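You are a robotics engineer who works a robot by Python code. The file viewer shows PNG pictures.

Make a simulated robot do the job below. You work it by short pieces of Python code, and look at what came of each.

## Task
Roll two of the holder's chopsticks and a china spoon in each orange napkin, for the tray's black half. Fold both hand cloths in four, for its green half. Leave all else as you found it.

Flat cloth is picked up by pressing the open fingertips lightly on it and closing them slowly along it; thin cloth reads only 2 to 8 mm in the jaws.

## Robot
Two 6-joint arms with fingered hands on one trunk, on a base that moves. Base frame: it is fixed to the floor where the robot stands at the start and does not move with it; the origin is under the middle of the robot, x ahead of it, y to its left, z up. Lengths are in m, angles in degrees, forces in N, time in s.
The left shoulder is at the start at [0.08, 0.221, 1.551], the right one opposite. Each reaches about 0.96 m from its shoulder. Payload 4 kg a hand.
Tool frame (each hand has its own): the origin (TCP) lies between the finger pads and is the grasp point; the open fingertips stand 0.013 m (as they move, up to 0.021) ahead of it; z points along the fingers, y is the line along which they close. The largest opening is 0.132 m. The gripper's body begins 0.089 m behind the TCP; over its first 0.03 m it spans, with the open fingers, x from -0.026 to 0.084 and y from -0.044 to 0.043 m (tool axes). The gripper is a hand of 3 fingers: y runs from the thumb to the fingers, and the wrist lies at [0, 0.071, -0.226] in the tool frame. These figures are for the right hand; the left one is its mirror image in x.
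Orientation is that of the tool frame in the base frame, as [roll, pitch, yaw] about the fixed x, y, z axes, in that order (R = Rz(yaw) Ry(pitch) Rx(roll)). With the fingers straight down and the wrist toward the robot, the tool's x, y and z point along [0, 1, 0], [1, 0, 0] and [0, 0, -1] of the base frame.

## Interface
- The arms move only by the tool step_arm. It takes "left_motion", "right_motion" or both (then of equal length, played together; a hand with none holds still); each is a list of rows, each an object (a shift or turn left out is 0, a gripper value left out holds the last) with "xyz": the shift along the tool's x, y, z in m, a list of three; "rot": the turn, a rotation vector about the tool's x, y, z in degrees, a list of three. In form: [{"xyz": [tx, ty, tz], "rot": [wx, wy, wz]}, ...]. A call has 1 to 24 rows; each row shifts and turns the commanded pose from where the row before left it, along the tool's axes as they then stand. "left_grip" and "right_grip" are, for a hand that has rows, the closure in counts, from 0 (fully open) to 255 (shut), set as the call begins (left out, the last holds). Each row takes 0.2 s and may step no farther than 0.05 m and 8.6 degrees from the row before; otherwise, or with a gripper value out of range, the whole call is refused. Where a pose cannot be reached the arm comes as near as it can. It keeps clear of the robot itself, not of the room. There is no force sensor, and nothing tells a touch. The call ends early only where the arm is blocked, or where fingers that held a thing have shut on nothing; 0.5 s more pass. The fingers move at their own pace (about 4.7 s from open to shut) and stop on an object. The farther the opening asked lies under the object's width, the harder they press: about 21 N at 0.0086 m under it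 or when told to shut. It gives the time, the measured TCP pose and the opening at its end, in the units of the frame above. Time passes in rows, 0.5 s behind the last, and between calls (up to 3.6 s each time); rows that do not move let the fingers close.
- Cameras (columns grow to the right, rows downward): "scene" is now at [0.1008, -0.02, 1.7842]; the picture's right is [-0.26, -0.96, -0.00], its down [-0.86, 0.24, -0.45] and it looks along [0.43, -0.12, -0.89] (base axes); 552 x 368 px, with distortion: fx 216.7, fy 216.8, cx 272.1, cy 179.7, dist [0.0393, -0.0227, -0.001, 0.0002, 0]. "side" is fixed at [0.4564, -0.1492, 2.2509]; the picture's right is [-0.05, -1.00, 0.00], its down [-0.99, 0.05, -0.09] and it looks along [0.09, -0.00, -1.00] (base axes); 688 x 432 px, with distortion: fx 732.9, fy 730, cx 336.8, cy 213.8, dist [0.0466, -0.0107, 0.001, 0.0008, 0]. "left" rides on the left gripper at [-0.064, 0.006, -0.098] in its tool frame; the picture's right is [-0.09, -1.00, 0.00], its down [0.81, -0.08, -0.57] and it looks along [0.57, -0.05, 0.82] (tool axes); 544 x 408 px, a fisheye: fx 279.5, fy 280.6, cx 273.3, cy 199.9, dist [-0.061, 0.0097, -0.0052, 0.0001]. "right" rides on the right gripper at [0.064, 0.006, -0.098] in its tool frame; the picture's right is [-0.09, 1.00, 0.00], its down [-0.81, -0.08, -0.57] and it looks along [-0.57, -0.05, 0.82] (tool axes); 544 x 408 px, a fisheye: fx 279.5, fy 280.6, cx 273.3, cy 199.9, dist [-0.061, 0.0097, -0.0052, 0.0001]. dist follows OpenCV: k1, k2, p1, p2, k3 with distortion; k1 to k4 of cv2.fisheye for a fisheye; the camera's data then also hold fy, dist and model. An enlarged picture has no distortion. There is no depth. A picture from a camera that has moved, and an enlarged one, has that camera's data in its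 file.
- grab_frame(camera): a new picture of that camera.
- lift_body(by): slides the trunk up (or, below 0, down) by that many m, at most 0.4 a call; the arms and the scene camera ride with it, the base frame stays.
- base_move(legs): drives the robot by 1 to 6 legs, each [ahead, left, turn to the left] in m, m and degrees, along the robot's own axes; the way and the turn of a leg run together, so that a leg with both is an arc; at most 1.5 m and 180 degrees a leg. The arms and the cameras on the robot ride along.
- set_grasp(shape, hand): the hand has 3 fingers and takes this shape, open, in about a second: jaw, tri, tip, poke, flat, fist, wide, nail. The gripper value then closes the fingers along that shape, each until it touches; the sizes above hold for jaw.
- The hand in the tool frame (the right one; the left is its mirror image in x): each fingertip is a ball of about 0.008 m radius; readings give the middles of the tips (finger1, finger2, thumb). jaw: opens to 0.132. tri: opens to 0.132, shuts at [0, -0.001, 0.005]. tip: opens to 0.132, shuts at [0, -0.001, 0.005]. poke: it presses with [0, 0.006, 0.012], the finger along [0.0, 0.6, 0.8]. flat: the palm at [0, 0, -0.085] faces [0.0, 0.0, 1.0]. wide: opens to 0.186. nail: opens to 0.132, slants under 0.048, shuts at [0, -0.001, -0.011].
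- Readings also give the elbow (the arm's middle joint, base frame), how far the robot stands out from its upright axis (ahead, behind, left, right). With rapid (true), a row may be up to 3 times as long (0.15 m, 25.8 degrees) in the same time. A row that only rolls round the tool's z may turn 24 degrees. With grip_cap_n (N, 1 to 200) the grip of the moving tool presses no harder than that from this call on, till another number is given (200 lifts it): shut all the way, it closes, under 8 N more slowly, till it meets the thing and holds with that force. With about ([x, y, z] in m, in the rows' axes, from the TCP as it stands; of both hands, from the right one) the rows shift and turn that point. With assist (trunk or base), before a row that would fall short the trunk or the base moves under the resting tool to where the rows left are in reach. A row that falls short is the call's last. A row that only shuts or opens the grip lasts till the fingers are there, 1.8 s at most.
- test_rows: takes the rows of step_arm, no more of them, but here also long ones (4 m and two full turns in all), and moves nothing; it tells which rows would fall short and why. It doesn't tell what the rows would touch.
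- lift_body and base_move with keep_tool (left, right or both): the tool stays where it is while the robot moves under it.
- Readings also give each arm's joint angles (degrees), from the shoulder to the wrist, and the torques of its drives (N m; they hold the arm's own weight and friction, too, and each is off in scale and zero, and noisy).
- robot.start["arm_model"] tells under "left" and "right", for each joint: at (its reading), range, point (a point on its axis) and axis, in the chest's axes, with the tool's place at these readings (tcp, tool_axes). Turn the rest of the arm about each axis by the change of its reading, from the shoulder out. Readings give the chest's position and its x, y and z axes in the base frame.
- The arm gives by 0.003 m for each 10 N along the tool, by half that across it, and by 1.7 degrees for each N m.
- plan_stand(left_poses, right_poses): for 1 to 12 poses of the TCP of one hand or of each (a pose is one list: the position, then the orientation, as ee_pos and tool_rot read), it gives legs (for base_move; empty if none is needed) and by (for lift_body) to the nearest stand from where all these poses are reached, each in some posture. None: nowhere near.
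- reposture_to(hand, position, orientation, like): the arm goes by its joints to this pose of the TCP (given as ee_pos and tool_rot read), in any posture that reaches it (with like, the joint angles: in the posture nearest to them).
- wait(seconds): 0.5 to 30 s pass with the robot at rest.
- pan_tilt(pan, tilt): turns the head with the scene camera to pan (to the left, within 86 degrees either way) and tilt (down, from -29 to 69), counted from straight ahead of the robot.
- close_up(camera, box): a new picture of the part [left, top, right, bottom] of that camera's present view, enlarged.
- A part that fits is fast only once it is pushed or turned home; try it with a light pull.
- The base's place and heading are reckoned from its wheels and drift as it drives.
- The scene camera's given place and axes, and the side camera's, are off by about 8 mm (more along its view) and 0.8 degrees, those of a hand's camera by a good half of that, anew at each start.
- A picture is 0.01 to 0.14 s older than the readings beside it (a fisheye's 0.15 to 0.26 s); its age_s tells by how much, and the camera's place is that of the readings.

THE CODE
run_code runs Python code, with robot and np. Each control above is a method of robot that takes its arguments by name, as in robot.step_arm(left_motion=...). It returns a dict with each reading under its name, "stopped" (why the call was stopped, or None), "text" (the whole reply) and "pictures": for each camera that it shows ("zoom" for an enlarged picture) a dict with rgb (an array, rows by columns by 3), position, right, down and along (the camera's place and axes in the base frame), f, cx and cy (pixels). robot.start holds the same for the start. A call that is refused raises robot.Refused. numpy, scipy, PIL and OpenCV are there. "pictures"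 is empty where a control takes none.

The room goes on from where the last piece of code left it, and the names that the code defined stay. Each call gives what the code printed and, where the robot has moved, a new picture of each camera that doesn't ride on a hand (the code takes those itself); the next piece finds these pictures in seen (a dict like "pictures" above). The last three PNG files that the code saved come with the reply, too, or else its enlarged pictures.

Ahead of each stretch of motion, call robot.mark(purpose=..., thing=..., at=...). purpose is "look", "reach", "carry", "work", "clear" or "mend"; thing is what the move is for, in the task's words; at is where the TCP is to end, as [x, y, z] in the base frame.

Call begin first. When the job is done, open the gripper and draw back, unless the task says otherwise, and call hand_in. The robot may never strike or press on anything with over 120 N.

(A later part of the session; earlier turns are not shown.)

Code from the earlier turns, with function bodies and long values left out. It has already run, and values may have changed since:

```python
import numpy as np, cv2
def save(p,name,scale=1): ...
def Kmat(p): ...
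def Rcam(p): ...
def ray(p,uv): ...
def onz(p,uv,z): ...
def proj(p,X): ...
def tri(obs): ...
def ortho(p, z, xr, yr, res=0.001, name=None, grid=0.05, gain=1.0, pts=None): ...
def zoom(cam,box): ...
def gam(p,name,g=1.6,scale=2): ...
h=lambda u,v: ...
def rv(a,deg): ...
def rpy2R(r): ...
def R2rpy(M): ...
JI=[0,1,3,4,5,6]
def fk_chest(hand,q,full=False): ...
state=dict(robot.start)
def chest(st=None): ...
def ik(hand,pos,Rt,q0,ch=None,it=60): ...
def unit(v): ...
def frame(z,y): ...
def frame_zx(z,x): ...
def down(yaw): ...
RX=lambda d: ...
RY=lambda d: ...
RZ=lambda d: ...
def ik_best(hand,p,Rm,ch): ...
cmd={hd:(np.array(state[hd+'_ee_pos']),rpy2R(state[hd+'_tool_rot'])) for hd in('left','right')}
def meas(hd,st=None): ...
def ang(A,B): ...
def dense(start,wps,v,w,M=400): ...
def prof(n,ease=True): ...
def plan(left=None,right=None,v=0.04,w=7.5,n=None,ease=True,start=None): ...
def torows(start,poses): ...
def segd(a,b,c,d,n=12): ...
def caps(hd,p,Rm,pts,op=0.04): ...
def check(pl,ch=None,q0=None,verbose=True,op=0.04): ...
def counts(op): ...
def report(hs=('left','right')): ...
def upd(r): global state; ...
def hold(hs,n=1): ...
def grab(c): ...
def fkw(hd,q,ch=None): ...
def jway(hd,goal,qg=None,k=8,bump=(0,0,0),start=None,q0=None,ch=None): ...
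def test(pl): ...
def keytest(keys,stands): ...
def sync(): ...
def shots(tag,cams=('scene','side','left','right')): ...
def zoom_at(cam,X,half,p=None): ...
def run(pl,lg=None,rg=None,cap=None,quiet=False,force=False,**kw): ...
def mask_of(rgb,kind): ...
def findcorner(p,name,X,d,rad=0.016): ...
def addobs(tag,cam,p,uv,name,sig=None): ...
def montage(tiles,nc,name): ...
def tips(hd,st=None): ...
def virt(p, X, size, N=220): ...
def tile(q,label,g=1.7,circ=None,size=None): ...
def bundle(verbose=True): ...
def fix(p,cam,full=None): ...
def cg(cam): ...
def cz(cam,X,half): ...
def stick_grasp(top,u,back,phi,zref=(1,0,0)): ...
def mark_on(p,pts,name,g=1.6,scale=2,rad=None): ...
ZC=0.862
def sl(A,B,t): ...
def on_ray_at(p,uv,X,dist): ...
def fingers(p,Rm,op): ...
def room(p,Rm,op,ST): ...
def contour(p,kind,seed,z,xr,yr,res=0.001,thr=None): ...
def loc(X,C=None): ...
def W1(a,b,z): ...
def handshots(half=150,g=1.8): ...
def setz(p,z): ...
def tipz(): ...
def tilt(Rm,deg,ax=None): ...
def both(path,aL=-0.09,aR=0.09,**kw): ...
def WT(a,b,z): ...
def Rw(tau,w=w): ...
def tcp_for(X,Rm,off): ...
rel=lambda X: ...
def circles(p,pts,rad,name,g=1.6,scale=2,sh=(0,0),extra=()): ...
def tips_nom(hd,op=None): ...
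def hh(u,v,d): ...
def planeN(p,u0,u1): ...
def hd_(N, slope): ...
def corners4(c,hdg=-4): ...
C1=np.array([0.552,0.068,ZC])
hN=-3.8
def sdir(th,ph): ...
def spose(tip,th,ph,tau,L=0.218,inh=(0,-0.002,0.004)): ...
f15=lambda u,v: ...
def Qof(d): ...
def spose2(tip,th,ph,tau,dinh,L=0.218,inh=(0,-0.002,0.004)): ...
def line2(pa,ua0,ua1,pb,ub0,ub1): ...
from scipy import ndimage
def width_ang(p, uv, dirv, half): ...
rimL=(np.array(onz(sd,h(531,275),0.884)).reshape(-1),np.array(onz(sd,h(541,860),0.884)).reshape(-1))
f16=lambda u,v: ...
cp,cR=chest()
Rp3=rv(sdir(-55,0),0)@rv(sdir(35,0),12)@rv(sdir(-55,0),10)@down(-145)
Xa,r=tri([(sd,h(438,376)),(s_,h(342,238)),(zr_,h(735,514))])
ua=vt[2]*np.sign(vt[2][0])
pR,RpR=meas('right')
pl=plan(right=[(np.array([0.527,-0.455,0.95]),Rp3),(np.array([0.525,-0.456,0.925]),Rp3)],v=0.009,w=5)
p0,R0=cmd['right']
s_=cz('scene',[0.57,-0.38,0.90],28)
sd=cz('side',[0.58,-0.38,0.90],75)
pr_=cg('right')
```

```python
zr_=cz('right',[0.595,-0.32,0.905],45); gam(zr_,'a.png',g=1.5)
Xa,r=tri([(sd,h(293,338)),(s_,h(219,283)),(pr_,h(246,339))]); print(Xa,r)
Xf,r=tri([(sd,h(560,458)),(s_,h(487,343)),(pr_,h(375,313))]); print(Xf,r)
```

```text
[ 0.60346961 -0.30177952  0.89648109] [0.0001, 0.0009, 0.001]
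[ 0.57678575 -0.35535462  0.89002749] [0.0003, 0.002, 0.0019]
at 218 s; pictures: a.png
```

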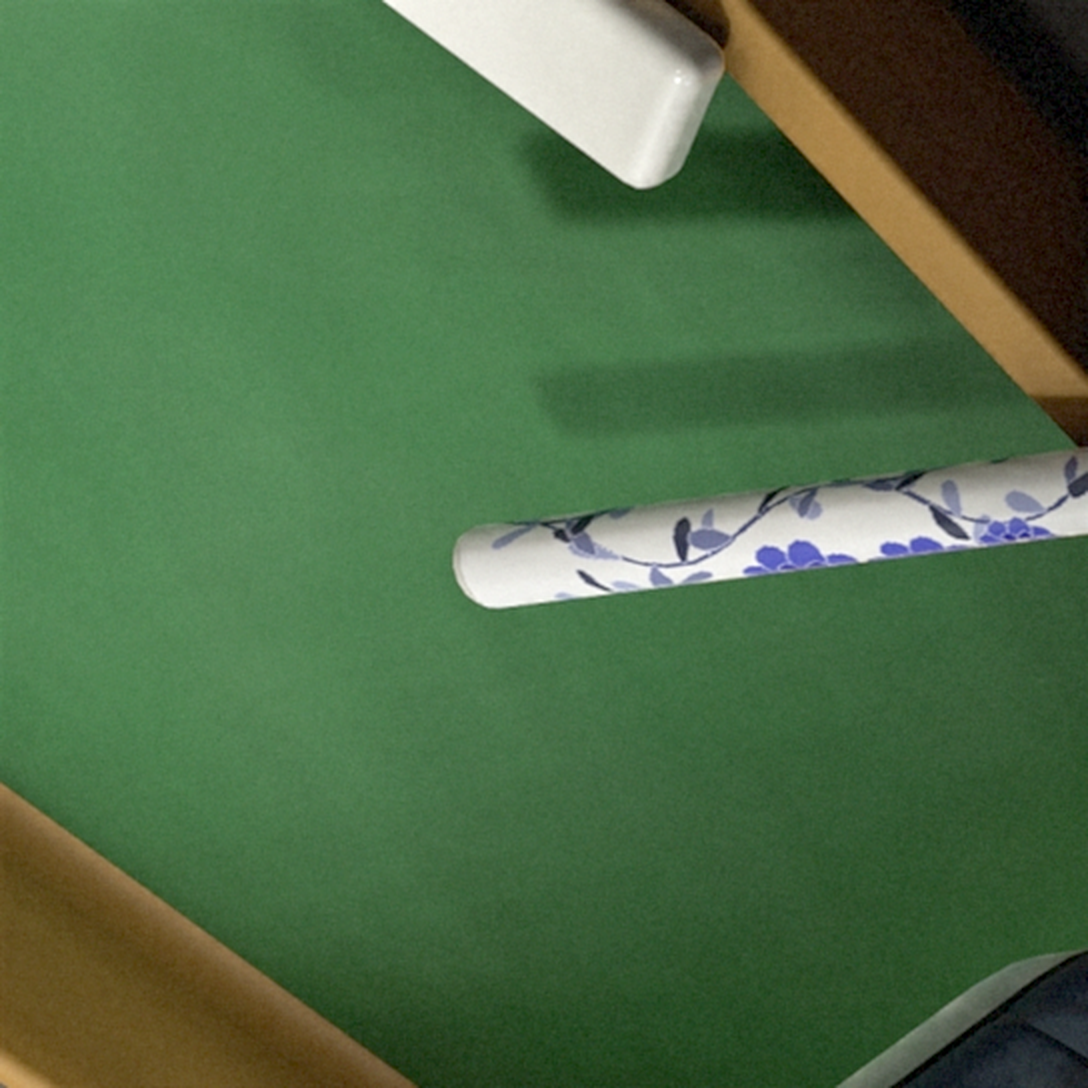

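```python
Xa,r=tri([(sd,h(293,338)),(s_,h(219,283)),(zr_,h(472,567))]); print(Xa,r,tri([(sd,h(293,338)),(zr_,h(472,567))]))
N1=planeN(sd,(293,338),(555,456)); N2=planeN(s_,(219,283),(480,342)); N3=planeN(zr_,(472,567),(1080,491))
u_,s__,vt=np.linalg.svd(np.array([N1,N2,N3])); ua=vt[2]*np.sign(vt[2][0]); print(ua,s__,'tip',Xa-ua*0.238,np.degrees(np.arctan2(ua[1],ua[0])))
sp_e=tri([(sd,h(502,252)),(s_,h(372,197))])[0]; sp_n=np.array([0.70,-0.318,0.884]); print('spoon end',sp_e)
DIV=(np.array([0.50,-0.3478,0.881]),np.array([0.80,-0.359,0.881])); NEAR=(np.array([0.497,-0.19,0.884]),np.array([0.486,-0.51,0.884]))
q0=np.array(state['right_joint angles'],float)
for back in (0.019,0.023):
  for tau in (15,20,25,30,35):
    Rm=Rw(tau,ua); p=Xa-ua*back-Rm[:,2]*0.003; q,ep,er,pts=ik_best('right',p,Rm,chest()); q2,ep2,er2,_=ik('right',p+ua*0.22+[0,0,0.03],Rm,q)
    F=fingers(p,Rm,0.018)
    print(back,tau,q[JI].round(),'%.4f'%ep,'| out',q2[JI].round(),'%.4f'%ep2,'spoon %.4f'%min(segd(a,b,sp_e+unit(sp_n-sp_e)*0.004,sp_n,20)-r-0.007 for a,b,r in F),'div %.4f'%min(segd(a,b,*DIV,20)-r-0.004 for a,b,r in F),'near %.3f'%min(segd(a,b,*NEAR,20)-r-0.004 for a,b,r in F),'floor %.4f'%(min(min(a[2],b[2])-r for a,b,r in F)-0.866))
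```

```text
[ 0.60362425 -0.30176826  0.89642845] [0.0002, 0.0011, 0.0013] (array([ 0.60405843, -0.30161006,  0.89691491]), [0.0007, 0.0007])
[0.44546985 0.88853372 0.10983827] [1.56640427e+00 7.39173474e-01 4.81252674e-04] tip [ 0.49760243 -0.51323928  0.87028694] 63.37292424193726
spoon end [ 0.61928945 -0.34630124  0.88976814]
0.019 15 [  18.   18.   80.   11. -115.   11.] 0.0278 | out [  -4.   32.   68.   20. -115.   36.] 0.0087 spoon 0.0026 div 0.0080 near 0.037 floor 0.0139
0.019 20 [  18.   15.   84.   10. -115.   11.] 0.0120 | out [  -5.   28.   73.   17. -115.   36.] 0.0000 spoon 0.0045 div 0.0090 near 0.032 floor 0.0125
0.019 25 [  17.   12.   88.    9. -114.   11.] 0.0000 | out [  -6.   25.   77.   14. -112.   36.] 0.0000 spoon 0.0062 div 0.0102 near 0.027 floor 0.0111
0.019 30 [  17.    9.   92.    8. -109.   11.] 0.0000 | out [  -8.   23.   81.   11. -108.   37.] 0.0000 spoon 0.0076 div 0.0114 near 0.024 floor 0.0098
0.019 35 [  16.    5.   95.    7. -104.   12.] 0.0000 | out [  -9.   20.   84.    8. -105.   37.] 0.0000 spoon 0.0089 div 0.0125 near 0.021 floor 0.0086
0.023 15 [  19.   18.   80.   11. -115.   10.] 0.0280 | out [  -4.   31.   68.   20. -115.   35.] 0.0098 spoon 0.0031 div 0.0053 near 0.036 floor 0.0134
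0.023 20 [  18.   15.   84.   10. -115.   10.] 0.0122 | out [  -5.   28.   74.   17. -115.   36.] 0.0000 spoon 0.0050 div 0.0065 near 0.031 floor 0.0120
0.023 25 [  18.   12.   88.    9. -114.   11.] 0.0000 | out [  -6.   25.   78.   14. -112.   36.] 0.0000 spoon 0.0066 div 0.0077 near 0.026 floor 0.0107
0.023 30 [  17.    8.   92.    8. -109.   11.] 0.0000 | out [  -7.   22.   82.   11. -109.   36.] 0.0000 spoon 0.0081 div 0.0090 near 0.022 floor 0.0093
0.023 35 [  17.    5.   95.    7. -104.   11.] 0.0000 | out [  -9.   19.   85.    8. -105.   37.] 0.0000 spoon 0.0093 div 0.0102 near 0.020 floor 0.0081
at 218 s; pictures: none, as the robot has not moved
```

```python
R4=Rw(29,ua); g=Xa-ua*0.024-R4[:,2]*0.0025; pre=g-R4[:,2]*0.026
robot.mark(purpose='mend',thing='second chopstick out of the loosened napkin',at=g.tolist())
sync(); p0,R0=cmd['right']
Rm1=sl(R0,R4,0.5)
pl=plan(right=[(np.array([0.575,-0.37,0.95]),rv(sdir(30,0),-6)@Rm1),(pre+[0,0,0.006],sl(R0,R4,0.97)),(pre,R4)],v=0.03,w=8); check(pl,op=0.02); print(robot.test_rows(right_motion=torows(cmd['right'],pl['right']))['text'][:300])
```

```text
right 14 rows; ik err 0.0107 2.7 qmin [  18.    7.   81.    9. -115.   11.] qmax [  37.   23.   97.   46. -111.   93.] end [  18.    7.   97.    9. -114.   11.] dq 8.0
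   near: {}
right hand would fall short: row 6, 8, 9, 10, 12 (row 6: joint 5 at its end (1 is at the shoulder); short by 0.009 m and 8.0 degrees; another posture of the arm reaches the last pose; with assist the robot looks for a place from which the rows are in reach)
right fingertips at the last pose, as now
at 218 s; pictures: scene, side
```

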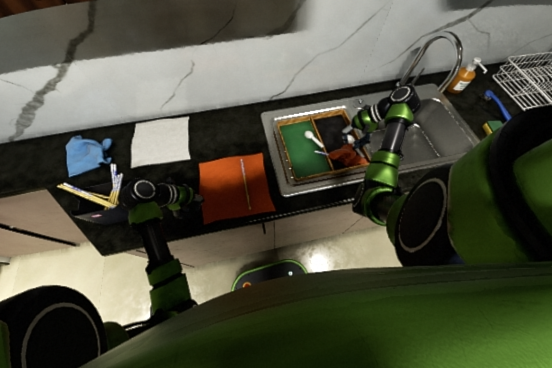

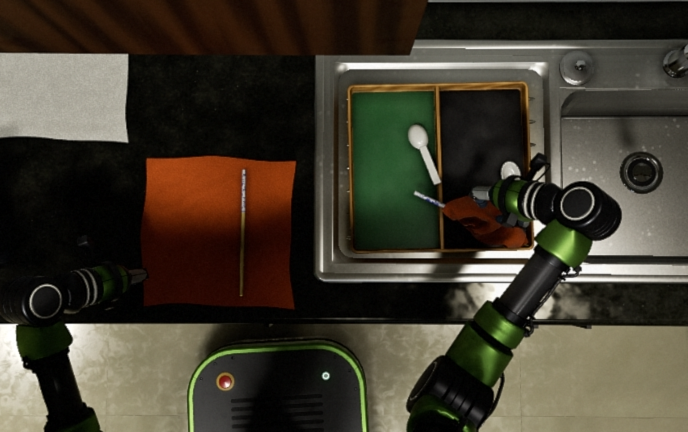

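```python
R4=Rw(31,ua); g=Xa-ua*0.024-R4[:,2]*0.0025; pre=g-R4[:,2]*0.024
def jpath(hd,goal,n=8,lift=0.0,q0=None,start=None):
    cp,cR=chest(); p0,R0=start or cmd[hd]
    qa=ik(hd,p0,R0,np.array(state[hd+'_joint angles'] if q0 is None else q0,float))[0]; qb,ep,er,_=ik_best(hd,goal[0],goal[1],(cp,cR))
    out=[]
    for t in np.linspace(0,1,n+1)[1:]:
        x,Rm,_,_=fk_chest(hd,qa+(qb-qa)*t,True); out.append((p0+(goal[0]-p0)*t+[0,0,lift*4*t*(1-t)],cR@Rm))
    out[-1]=goal; return out
wp=jpath('right',(pre,R4),6,0.012)
pl=plan(right=wp,v=0.03,w=8); check(pl,op=0.02); print(robot.test_rows(right_motion=torows(cmd['right'],pl['right']))['text'][:100])
print([round(min(min(a[2],b[2])-r for a,b,r in fingers(p,Rm,0.02)),3) for p,Rm in pl['right']])
```

```text
right 15 rows; ik err 0.0000 0.0 qmin [  17.    6.   82.    8. -115.   11.] qmax [  37.   23.   99.   46. -110.   93.] end [  17.    6.   98.    8. -112.   11.] dq 7.0
   near: {}
every row is in reach
right fingertips at the last pose, as now bent (base frame): [[0.602, -0.318, 
[np.float64(0.949), np.float64(0.95), np.float64(0.949), np.float64(0.947), np.float64(0.944), np.float64(0.94), np.float64(0.936), np.float64(0.931), np.float64(0.926), np.float64(0.92), np.float64(0.914), np.float64(0.908), np.float64(0.902), np.float64(0.897), np.float64(0.894)]
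at 218 s; pictures: scene, side
```

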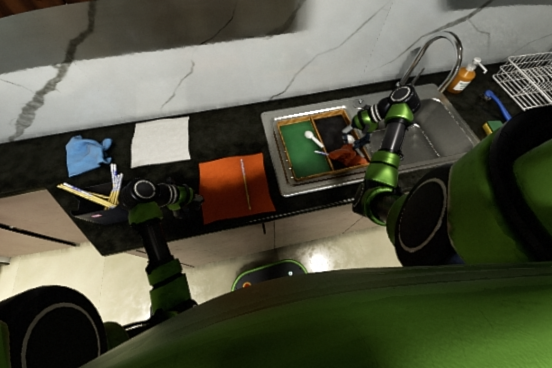

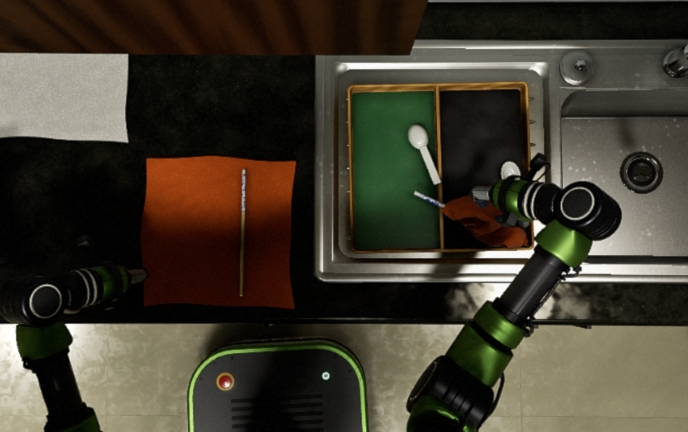

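```python
cl=[round(min(segd(a,b,Xa,Xa-ua*0.2,20)-r-0.0036 for a,b,r in fingers(p,Rm,0.02)),3) for p,Rm in pl['right']]; print(cl, [round(p[1],3) for p,_ in pl['right']])
if min(cl)>0.006:
    run(pl,rg=counts(0.019))
    zf=cz('right',g,110); mark_on(zf,[Xa,Xa-ua*0.024,Xa-ua*0.06],'a.png')
```

```text
[np.float64(0.066), np.float64(0.064), np.float64(0.061), np.float64(0.057), np.float64(0.052), np.float64(0.048), np.float64(0.043), np.float64(0.039), np.float64(0.034), np.float64(0.029), np.float64(0.024), np.float64(0.021), np.float64(0.018), np.float64(0.017), np.float64(0.016)] [np.float64(-0.426), np.float64(-0.419), np.float64(-0.41), np.float64(-0.402), np.float64(-0.393), np.float64(-0.385), np.float64(-0.376), np.float64(-0.368), np.float64(-0.36), np.float64(-0.351), np.float64(-0.343), np.float64(-0.335), np.float64(-0.327), np.float64(-0.322), np.float64(-0.319)]
right at [ 0.5794 -0.3195  0.9165] err mm [-0.2 -0.3  0.1] deg 0.39 open 0.0177 q [  17.    6.   99.    8. -112.   12.] tau [-1.08 17.   10.83  0.16 -0.46 -0.07]
t 222.2 chest [0.0428, 0.0292, 1.4666] stopped None
at 222 s; pictures: scene, side, a.png
```

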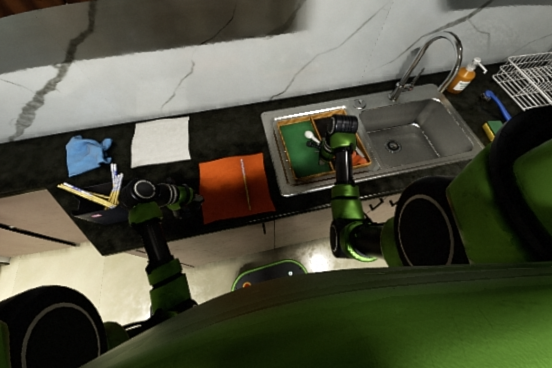

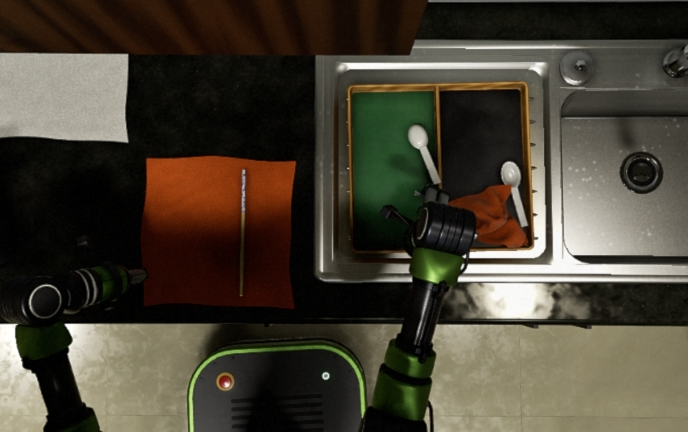

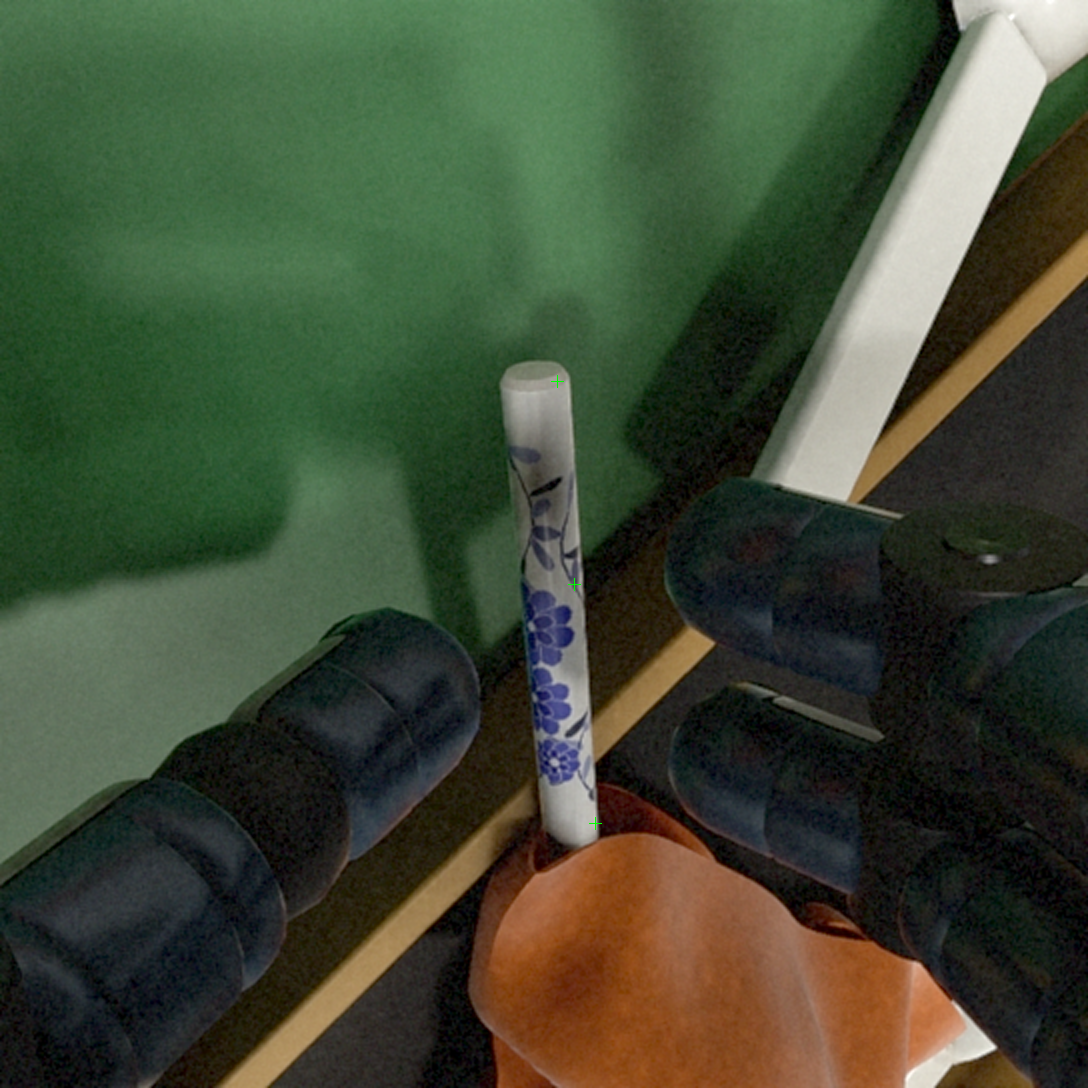

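```python
X2,r=tri([(zf,h(535,373)),(zr_,h(472,567))]); print(X2,r,(R4.T@(X2-Xa)*1000).round(1))
X3,r=tri([(zf,h(535,373)),(zr_,h(472,567)),(sd,h(293,338)),(s_,h(219,283))]); print(X3,r,(R4.T@(X3-Xa)*1000).round(1))
a_,r_,px=width_ang(zf,(539,420),(0.06,1),28); print(px,[(R4.T@(zf['position']+r_*dia/a_-Xa)*1000).round(1) for dia in(0.0070,0.0072,0.0074)])
```

```text
[ 0.60366041 -0.2999039   0.89499066] [0.001, 0.001] [ 1.5 -1.5  1. ]
[ 0.60345658 -0.30125437  0.8955674 ] [0.0015, 0.0015, 0.0006, 0.0012] [ 0.3 -0.8  0.6]
68.00000000000097 [array([-2.3, -2.3, -4.8]), array([-3.5, -2.4, -1.4]), array([-4.8, -2.5,  2. ])]
at 222 s; pictures: none, as the robot has not moved
```

```python
g=g+R4@np.array([0.0005,-0.002,0.0005])
run(plan(right=[(g,R4)],v=0.011),quiet=True)
run(hold(['right'],3),rg=255,cap=10); print(state['right_fingertips'])
zh2=cz('right',g,110); gam(zh2,'a.png')
```

```text
right at [ 0.5912 -0.3218  0.8946] err mm [ 0.5 -0.3  0.1] deg 0.39 open 0.0025 q [  17.    7.   93.    8. -108.   11.] tau [-1.69 17.04 10.82  0.13 -0.4  -0.03]
t 224.7 chest [0.0429, 0.0292, 1.4666] stopped None
[[0.0115, 0.0097, 0.0048], [-0.0116, 0.0098, 0.0047], [0.0002, -0.0078, 0.0045]]
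at 225 s; pictures: scene, side, a.png
```

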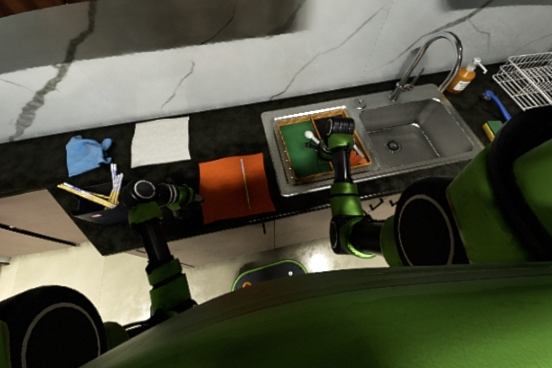

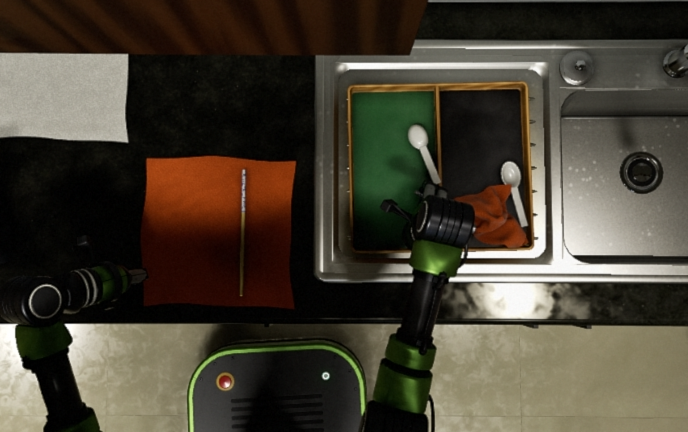

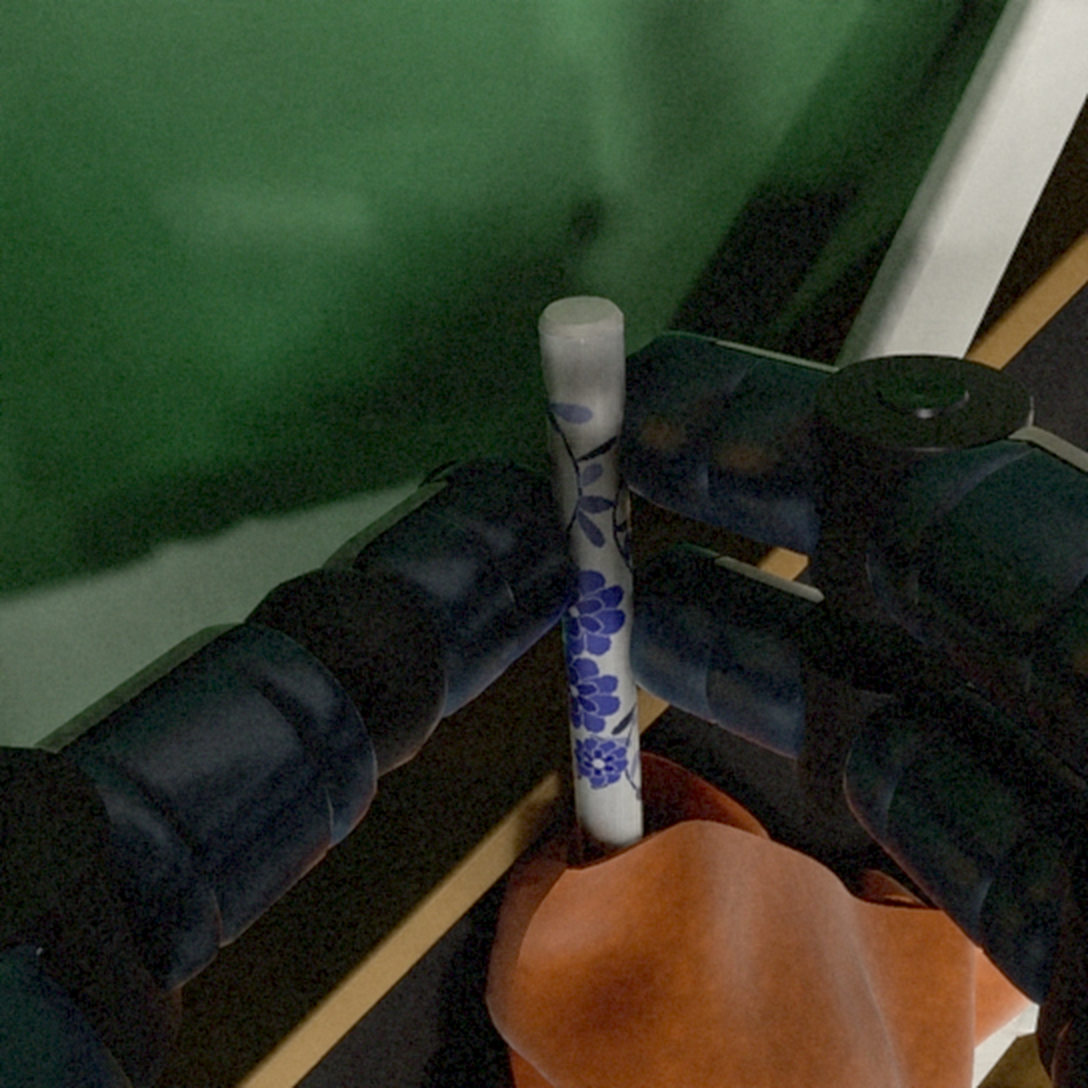

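```python
p,Rm=cmd['right']; inh=(0,0.001,0.003); tip0=p+Rm@np.array([-0.214,0.001,0.003]); th=63.4; ph=6.3; print(tip0)
wp=[spose(tip0+ua*0.07,th,ph+1.5,31,0.214,inh),spose(tip0+ua*0.15,th,ph+3.5,31,0.214,inh),spose(tip0+ua*0.225+[0,0,0.004],th,ph+4,31,0.214,inh)]
pa=plan(right=wp,v=0.02,w=5); check(pa,op=0.01)
print('rim',[round(min(segd(a,b,c,d,20)-r-0.004 for a,b,r in fingers(p,Rm,0.002) for c,d in (rimL,(rimL[1],NEAR[0]))),3) for p,Rm in pa['right']])
run(pa); print(state['right_fingertips'])
pr_=cg('right'); gam(pr_,'a.png'); sd=cz('side',[0.60,-0.33,0.90],120); gam(sd,'c.png',g=1.6,scale=1.5)
```

```text
[ 0.49758687 -0.51250695  0.86897796]
right 14 rows; ik err 0.0000 0.0 qmin [  -6.    8.   82.    8. -108.   12.] qmax [  16.   20.   92.   14. -104.   35.] end [  -6.   20.   82.   14. -104.   35.] dq 2.0
   near: {}
rim [np.float64(0.081), np.float64(0.068), np.float64(0.054), np.float64(0.04), np.float64(0.03), np.float64(0.023), np.float64(0.019), np.float64(0.018), np.float64(0.02), np.float64(0.029), np.float64(0.037), np.float64(0.046), np.float64(0.054), np.float64(0.058)]
right at [ 0.6914 -0.1241  0.9374] err mm [ 1.6 -0.5 -0.6] deg 0.45 open 0.0025 q [  -6.   20.   83.   14. -104.   36.] tau [-1.930e+00  2.337e+01  1.049e+01  3.000e-01 -1.800e-01 -2.000e-02]
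t 227.9 chest [0.0435, 0.0299, 1.4666] stopped None
[[0.0115, 0.0097, 0.0048], [-0.0116, 0.0098, 0.0047], [0.0002, -0.0078, 0.0045]]
at 228 s; pictures: scene, side, a.png, c.png
```

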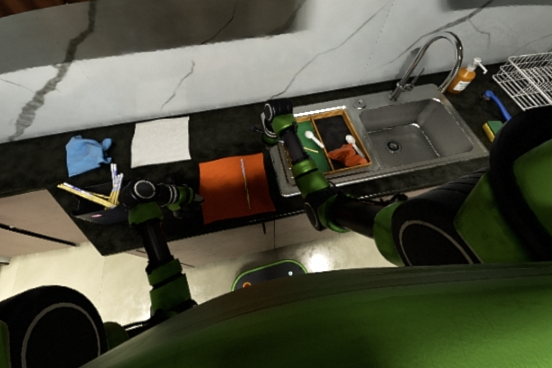

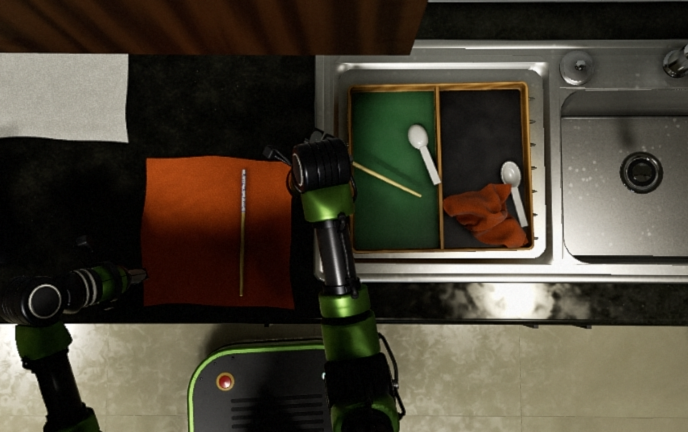

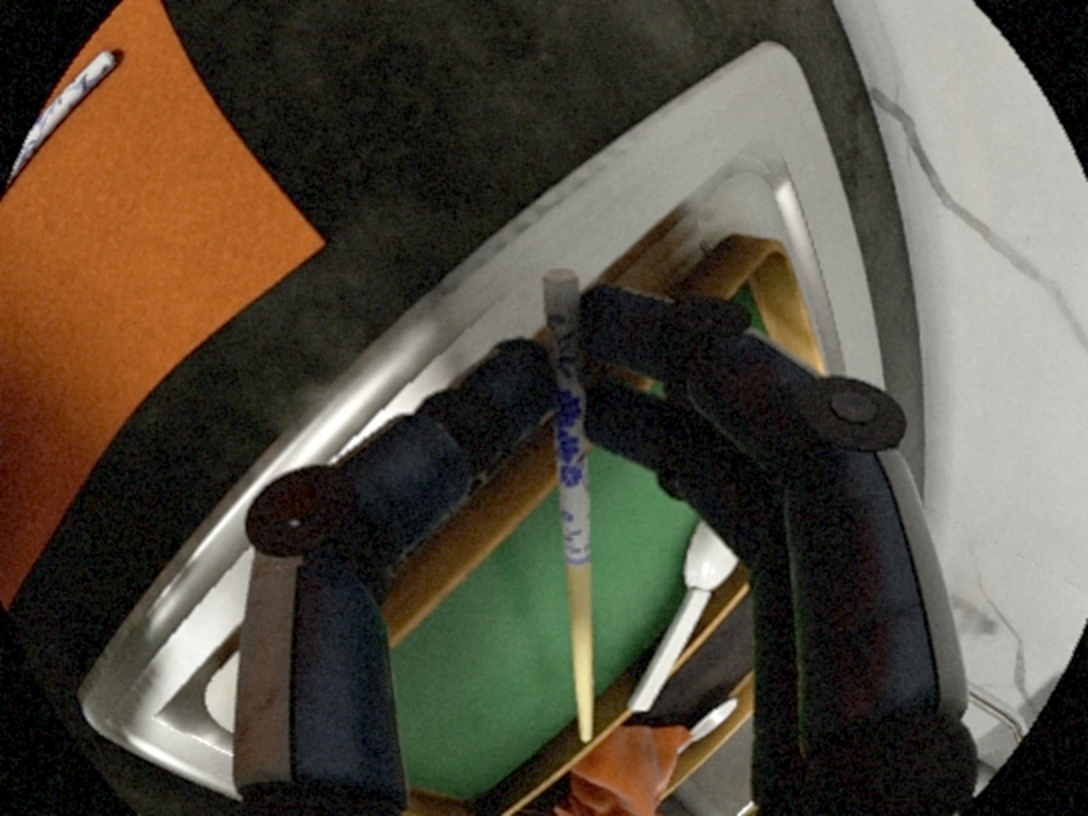

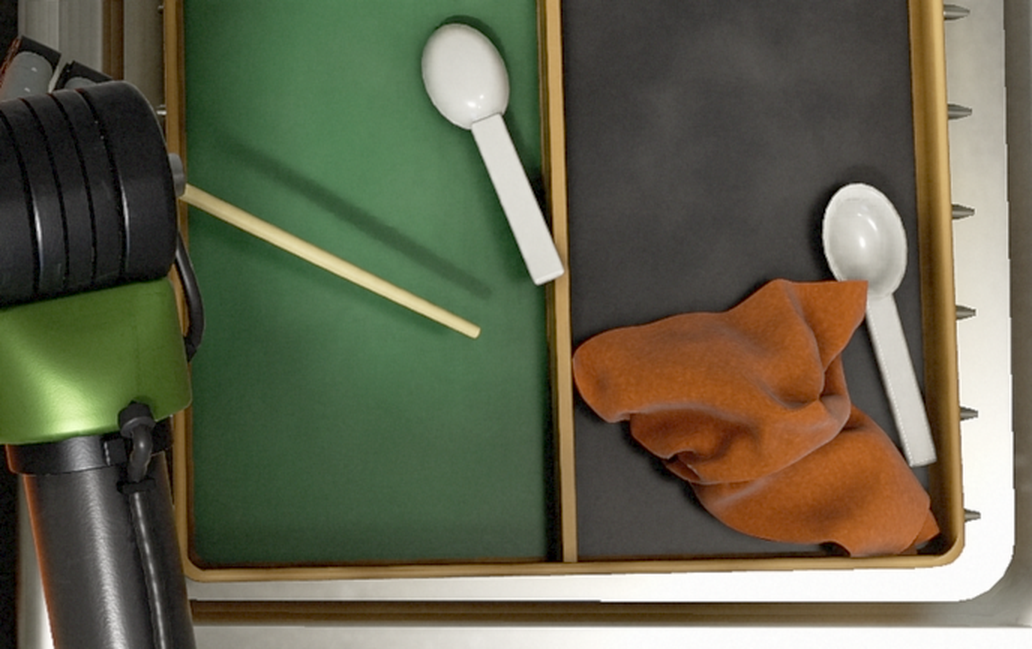

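```python
p,Rm=meas('right'); X0=p+Rm@np.array([0,0.001,0.003])
Xt,r=tri([(pr_,h(586,740)),(sd,f15(477,333))]); print('tip in hand',Rm.T@(Xt-p),r, Rm.T@(on_ray_at(pr_,h(586,740),X0,0.213)[0]-p))
Xt=on_ray_at(pr_,h(586,740),X0,0.213)[0]; dinh=unit(Rm.T@(X0-Xt)); print(dinh)
sdn=cz('side',C1,130)
def sticks_on(p,z=ZC+0.006,ar=(-0.11,0.03),br=(-0.09,0.05)):
    A=np.arange(ar[0],ar[1],0.02); B=np.arange(br[0],br[1],0.0004)
    for a in A:
        P=np.array([W1(a,b,z-ZC) for b in B]); uv=proj(p,P); im=p['rgb'].astype(float); v=np.array([ndimage.map_coordinates(im[...,k],uv[:,::-1].T,order=1) for k in range(3)]).T
        m=v[:,1]/(v[:,0]+1)>0.62; lab,n=ndimage.label(m); print('%.2f'%a,[(round(B[lab==i+1].min(),4),round(B[lab==i+1].max(),4)) for i in range(n) if (lab==i+1).sum()>4])
sticks_on(sdn,ar=(-0.11,0.12))
```

```text
tip in hand [-0.21485953 -0.0026817   0.00311072] [0.0015, 0.0015] [-0.21293733 -0.00400967  0.00173614]
[0.99970577 0.02351956 0.0059336 ]
-0.11 [(np.float64(-0.0468), np.float64(-0.042))]
-0.09 [(np.float64(-0.0468), np.float64(-0.042))]
-0.07 [(np.float64(-0.0468), np.float64(-0.0416))]
-0.05 [(np.float64(-0.0476), np.float64(-0.0412))]
-0.03 [(np.float64(-0.048), np.float64(-0.0408))]
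-0.01 [(np.float64(-0.0476), np.float64(-0.0408))]
0.01 [(np.float64(-0.0476), np.float64(-0.0408))]
0.03 [(np.float64(-0.0476), np.float64(-0.0412))]
0.05 [(np.float64(-0.0476), np.float64(-0.0408))]
0.07 [(np.float64(-0.0476), np.float64(-0.0408))]
0.09 [(np.float64(-0.0476), np.float64(-0.0416))]
0.11 [(np.float64(-0.0472), np.float64(-0.0404))]
at 228 s; pictures: 758_zoom.png
```

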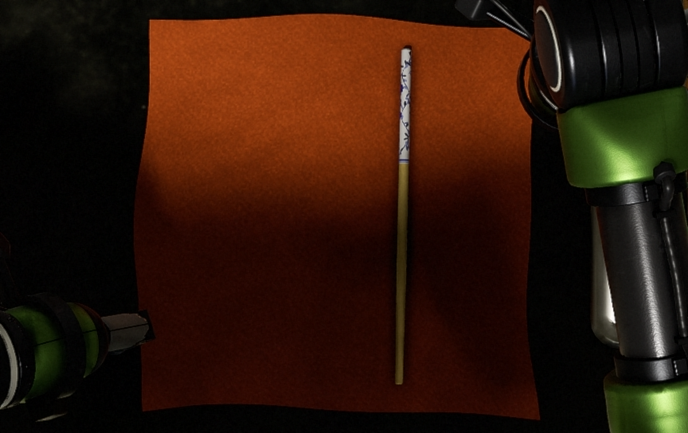

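```python
inh=(0,0.001,0.003)
lay=spose2(W1(-0.118,-0.0535,0.0065),hN,3.3,-10,dinh,0.214,inh); print(lay[0],loc(lay[0]),tips_nom('right'))
robot.mark(purpose='carry',thing='second chopstick onto the orange napkin',at=lay[0].tolist())
wp2=[spose2((0.585,-0.27,0.925),55,7,28,dinh,0.214,inh),spose2((0.49,-0.11,0.93),22,5,12,dinh,0.214,inh),(lay[0]+[0.004,-0.008,0.04],lay[1]),(lay[0]+[0,0,0.016],lay[1])]
pl=plan(right=wp2,v=0.03,w=6); check(pl,op=0.01)
print([ (p+Rm@(np.array(inh)-dinh*0.214)).round(3).tolist() for p,Rm in pl['right']])
run(pl)
p,Rm=meas('right'); pts=[p+Rm@(np.array(inh)+dinh*t) for t in(-0.214,-0.056,0.024)]; sc=cz('scene',W1(0,-0.044,0.03),45); mark_on(sc,pts,'b.png'); sd=cz('side',C1,130); mark_on(sd,pts,'c.png',scale=1.5); print(loc(np.array(pts)),np.array(pts)[:,2]-ZC); pr_=cg('right'); mark_on(pr_,pts,'a.png')
```

```text
[0.64369911 0.0087559  0.883939  ] [ 0.09542384 -0.05303659] [[ 0.70643591 -0.11862359  0.94022717]
 [ 0.69574244 -0.13970157  0.93605962]
 [ 0.68646206 -0.11994729  0.92906728]]
right 16 rows; ik err 0.0000 0.0 qmin [ -13.   21.   68.   14. -106.   39.] qmax [ -8.  32.  80.  49. -80. 100.] end [-10.  21.  72.  49. -80.  97.] dq 7.0
   near: {}
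[[0.592, -0.297, 0.906], [0.587, -0.273, 0.923], [0.571, -0.247, 0.924], [0.554, -0.22, 0.923], [0.537, -0.194, 0.923], [0.521, -0.168, 0.925], [0.507, -0.142, 0.926], [0.493, -0.117, 0.929], [0.482, -0.094, 0.928], [0.471, -0.072, 0.925], [0.459, -0.051, 0.922], [0.449, -0.029, 0.918], [0.44, -0.008, 0.913], [0.435, 0.013, 0.909], [0.432, 0.02, 0.893], [0.431, 0.022, 0.884]]
right at [0.6452 0.0086 0.8987] err mm [ 1.5 -0.2 -1.2] deg 0.22 open 0.0025 q [-10.  21.  72.  48. -79.  98.] tau [-1.790e+00  2.296e+01  1.059e+01  9.500e-01 -8.000e-02 -2.000e-02]
t 231.6 chest [0.0435, 0.03, 1.4666] stopped None
[[-0.11645627 -0.05291855]
 [ 0.04125959 -0.05339047]
 [ 0.12111572 -0.05362941]] [0.02076795 0.03022758 0.03501727]
at 232 s; pictures: scene, side, b.png, c.png, a.png
```

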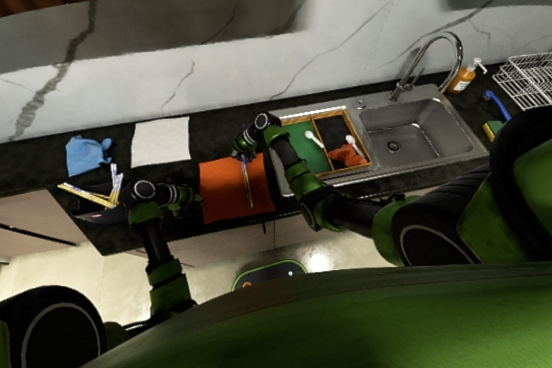

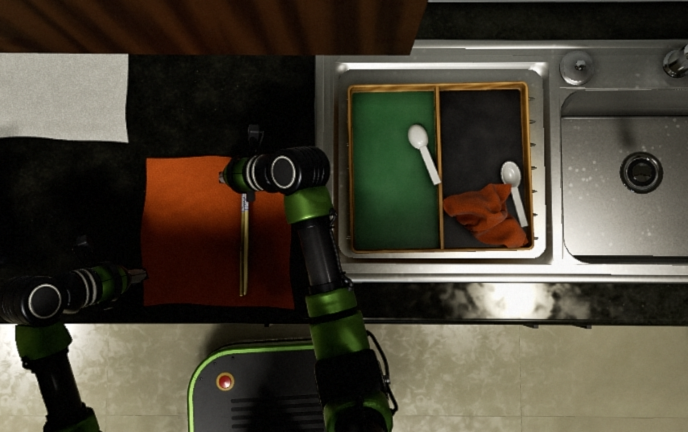

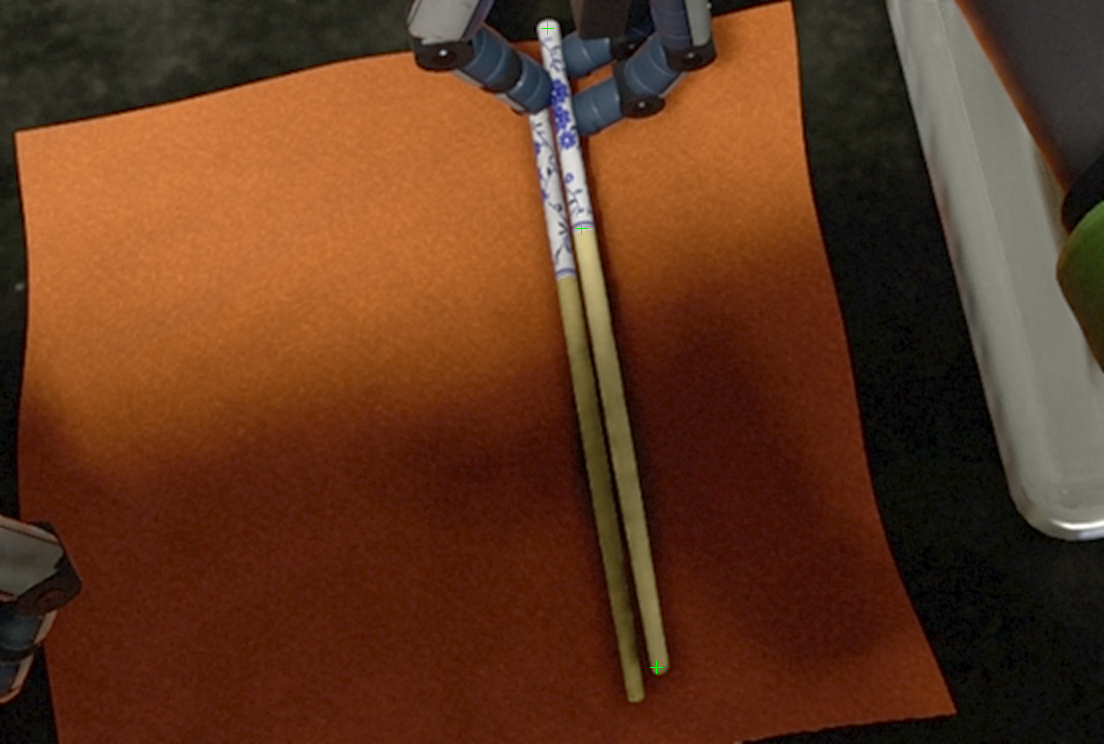

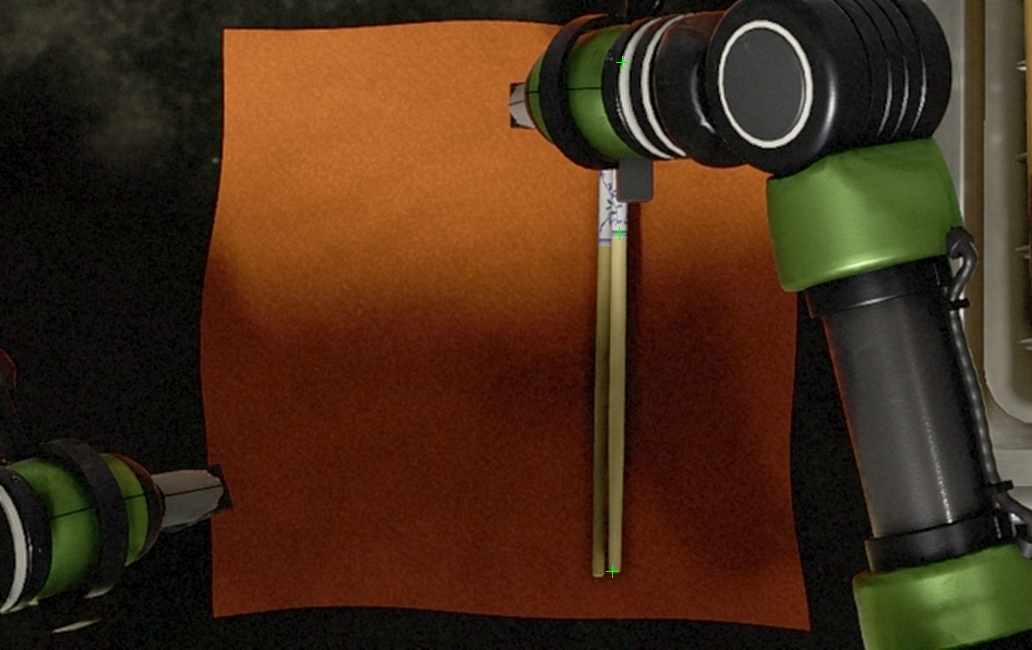

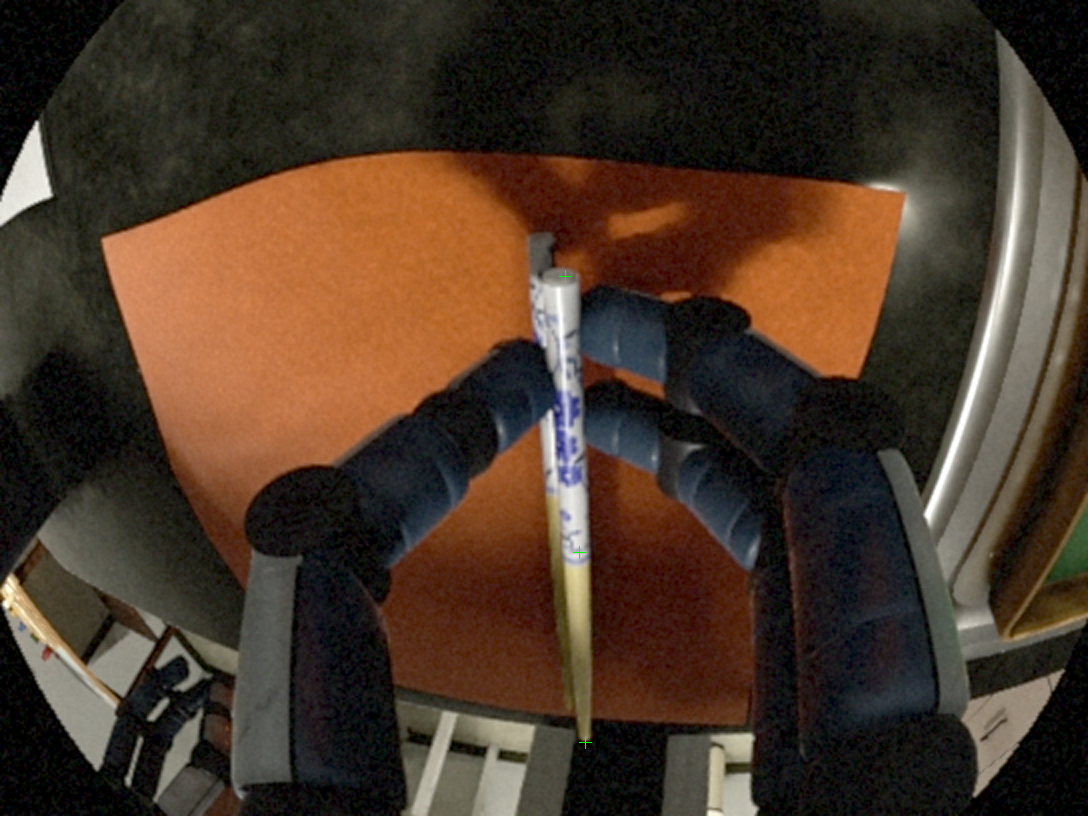

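```python
run(plan(right=[(lay[0]+[-0.002,-0.0003,0.0008],lay[1])],v=0.008),quiet=True)
run(hold(['right'],1),rg=counts(0.013))
sdw=cz('side',[0.57,-0.44,0.89],62); gam(sdw,'a.png',g=1.7)
scw=cz('scene',[0.57,-0.44,0.89],20); gam(scw,'b.png',g=1.7)
sdn=cz('side',C1,130); gam(sdn,'c.png',scale=1.2); sticks_on(sdn,ar=(-0.11,0.05))
```

```text
right at [0.6432 0.0082 0.8841] err mm [ 1.5 -0.3 -0.6] deg 0.24 open 0.0124 q [-10.  20.  70.  49. -78.  96.] tau [-1.200e+00  2.338e+01  1.055e+01  8.400e-01 -3.000e-01 -1.000e-02]
t 233.5 chest [0.0434, 0.03, 1.4666] stopped None
-0.11 [(np.float64(-0.056), np.float64(-0.0508)), (np.float64(-0.0472), np.float64(-0.042))]
-0.09 [(np.float64(-0.056), np.float64(-0.0504)), (np.float64(-0.0472), np.float64(-0.0416))]
-0.07 [(np.float64(-0.0564), np.float64(-0.0504)), (np.float64(-0.0472), np.float64(-0.0416))]
-0.05 [(np.float64(-0.0564), np.float64(-0.05)), (np.float64(-0.0468), np.float64(-0.0412))]
-0.03 [(np.float64(-0.0564), np.float64(-0.0496)), (np.float64(-0.0468), np.float64(-0.0412))]
-0.01 [(np.float64(-0.0564), np.float64(-0.0496)), (np.float64(-0.0468), np.float64(-0.0408))]
0.01 [(np.float64(-0.056), np.float64(-0.0496)), (np.float64(-0.0476), np.float64(-0.0408))]
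0.03 [(np.float64(-0.056), np.float64(-0.0492)), (np.float64(-0.0476), np.float64(-0.0408))]
at 233 s; pictures: scene, side, a.png, b.png, c.png
```

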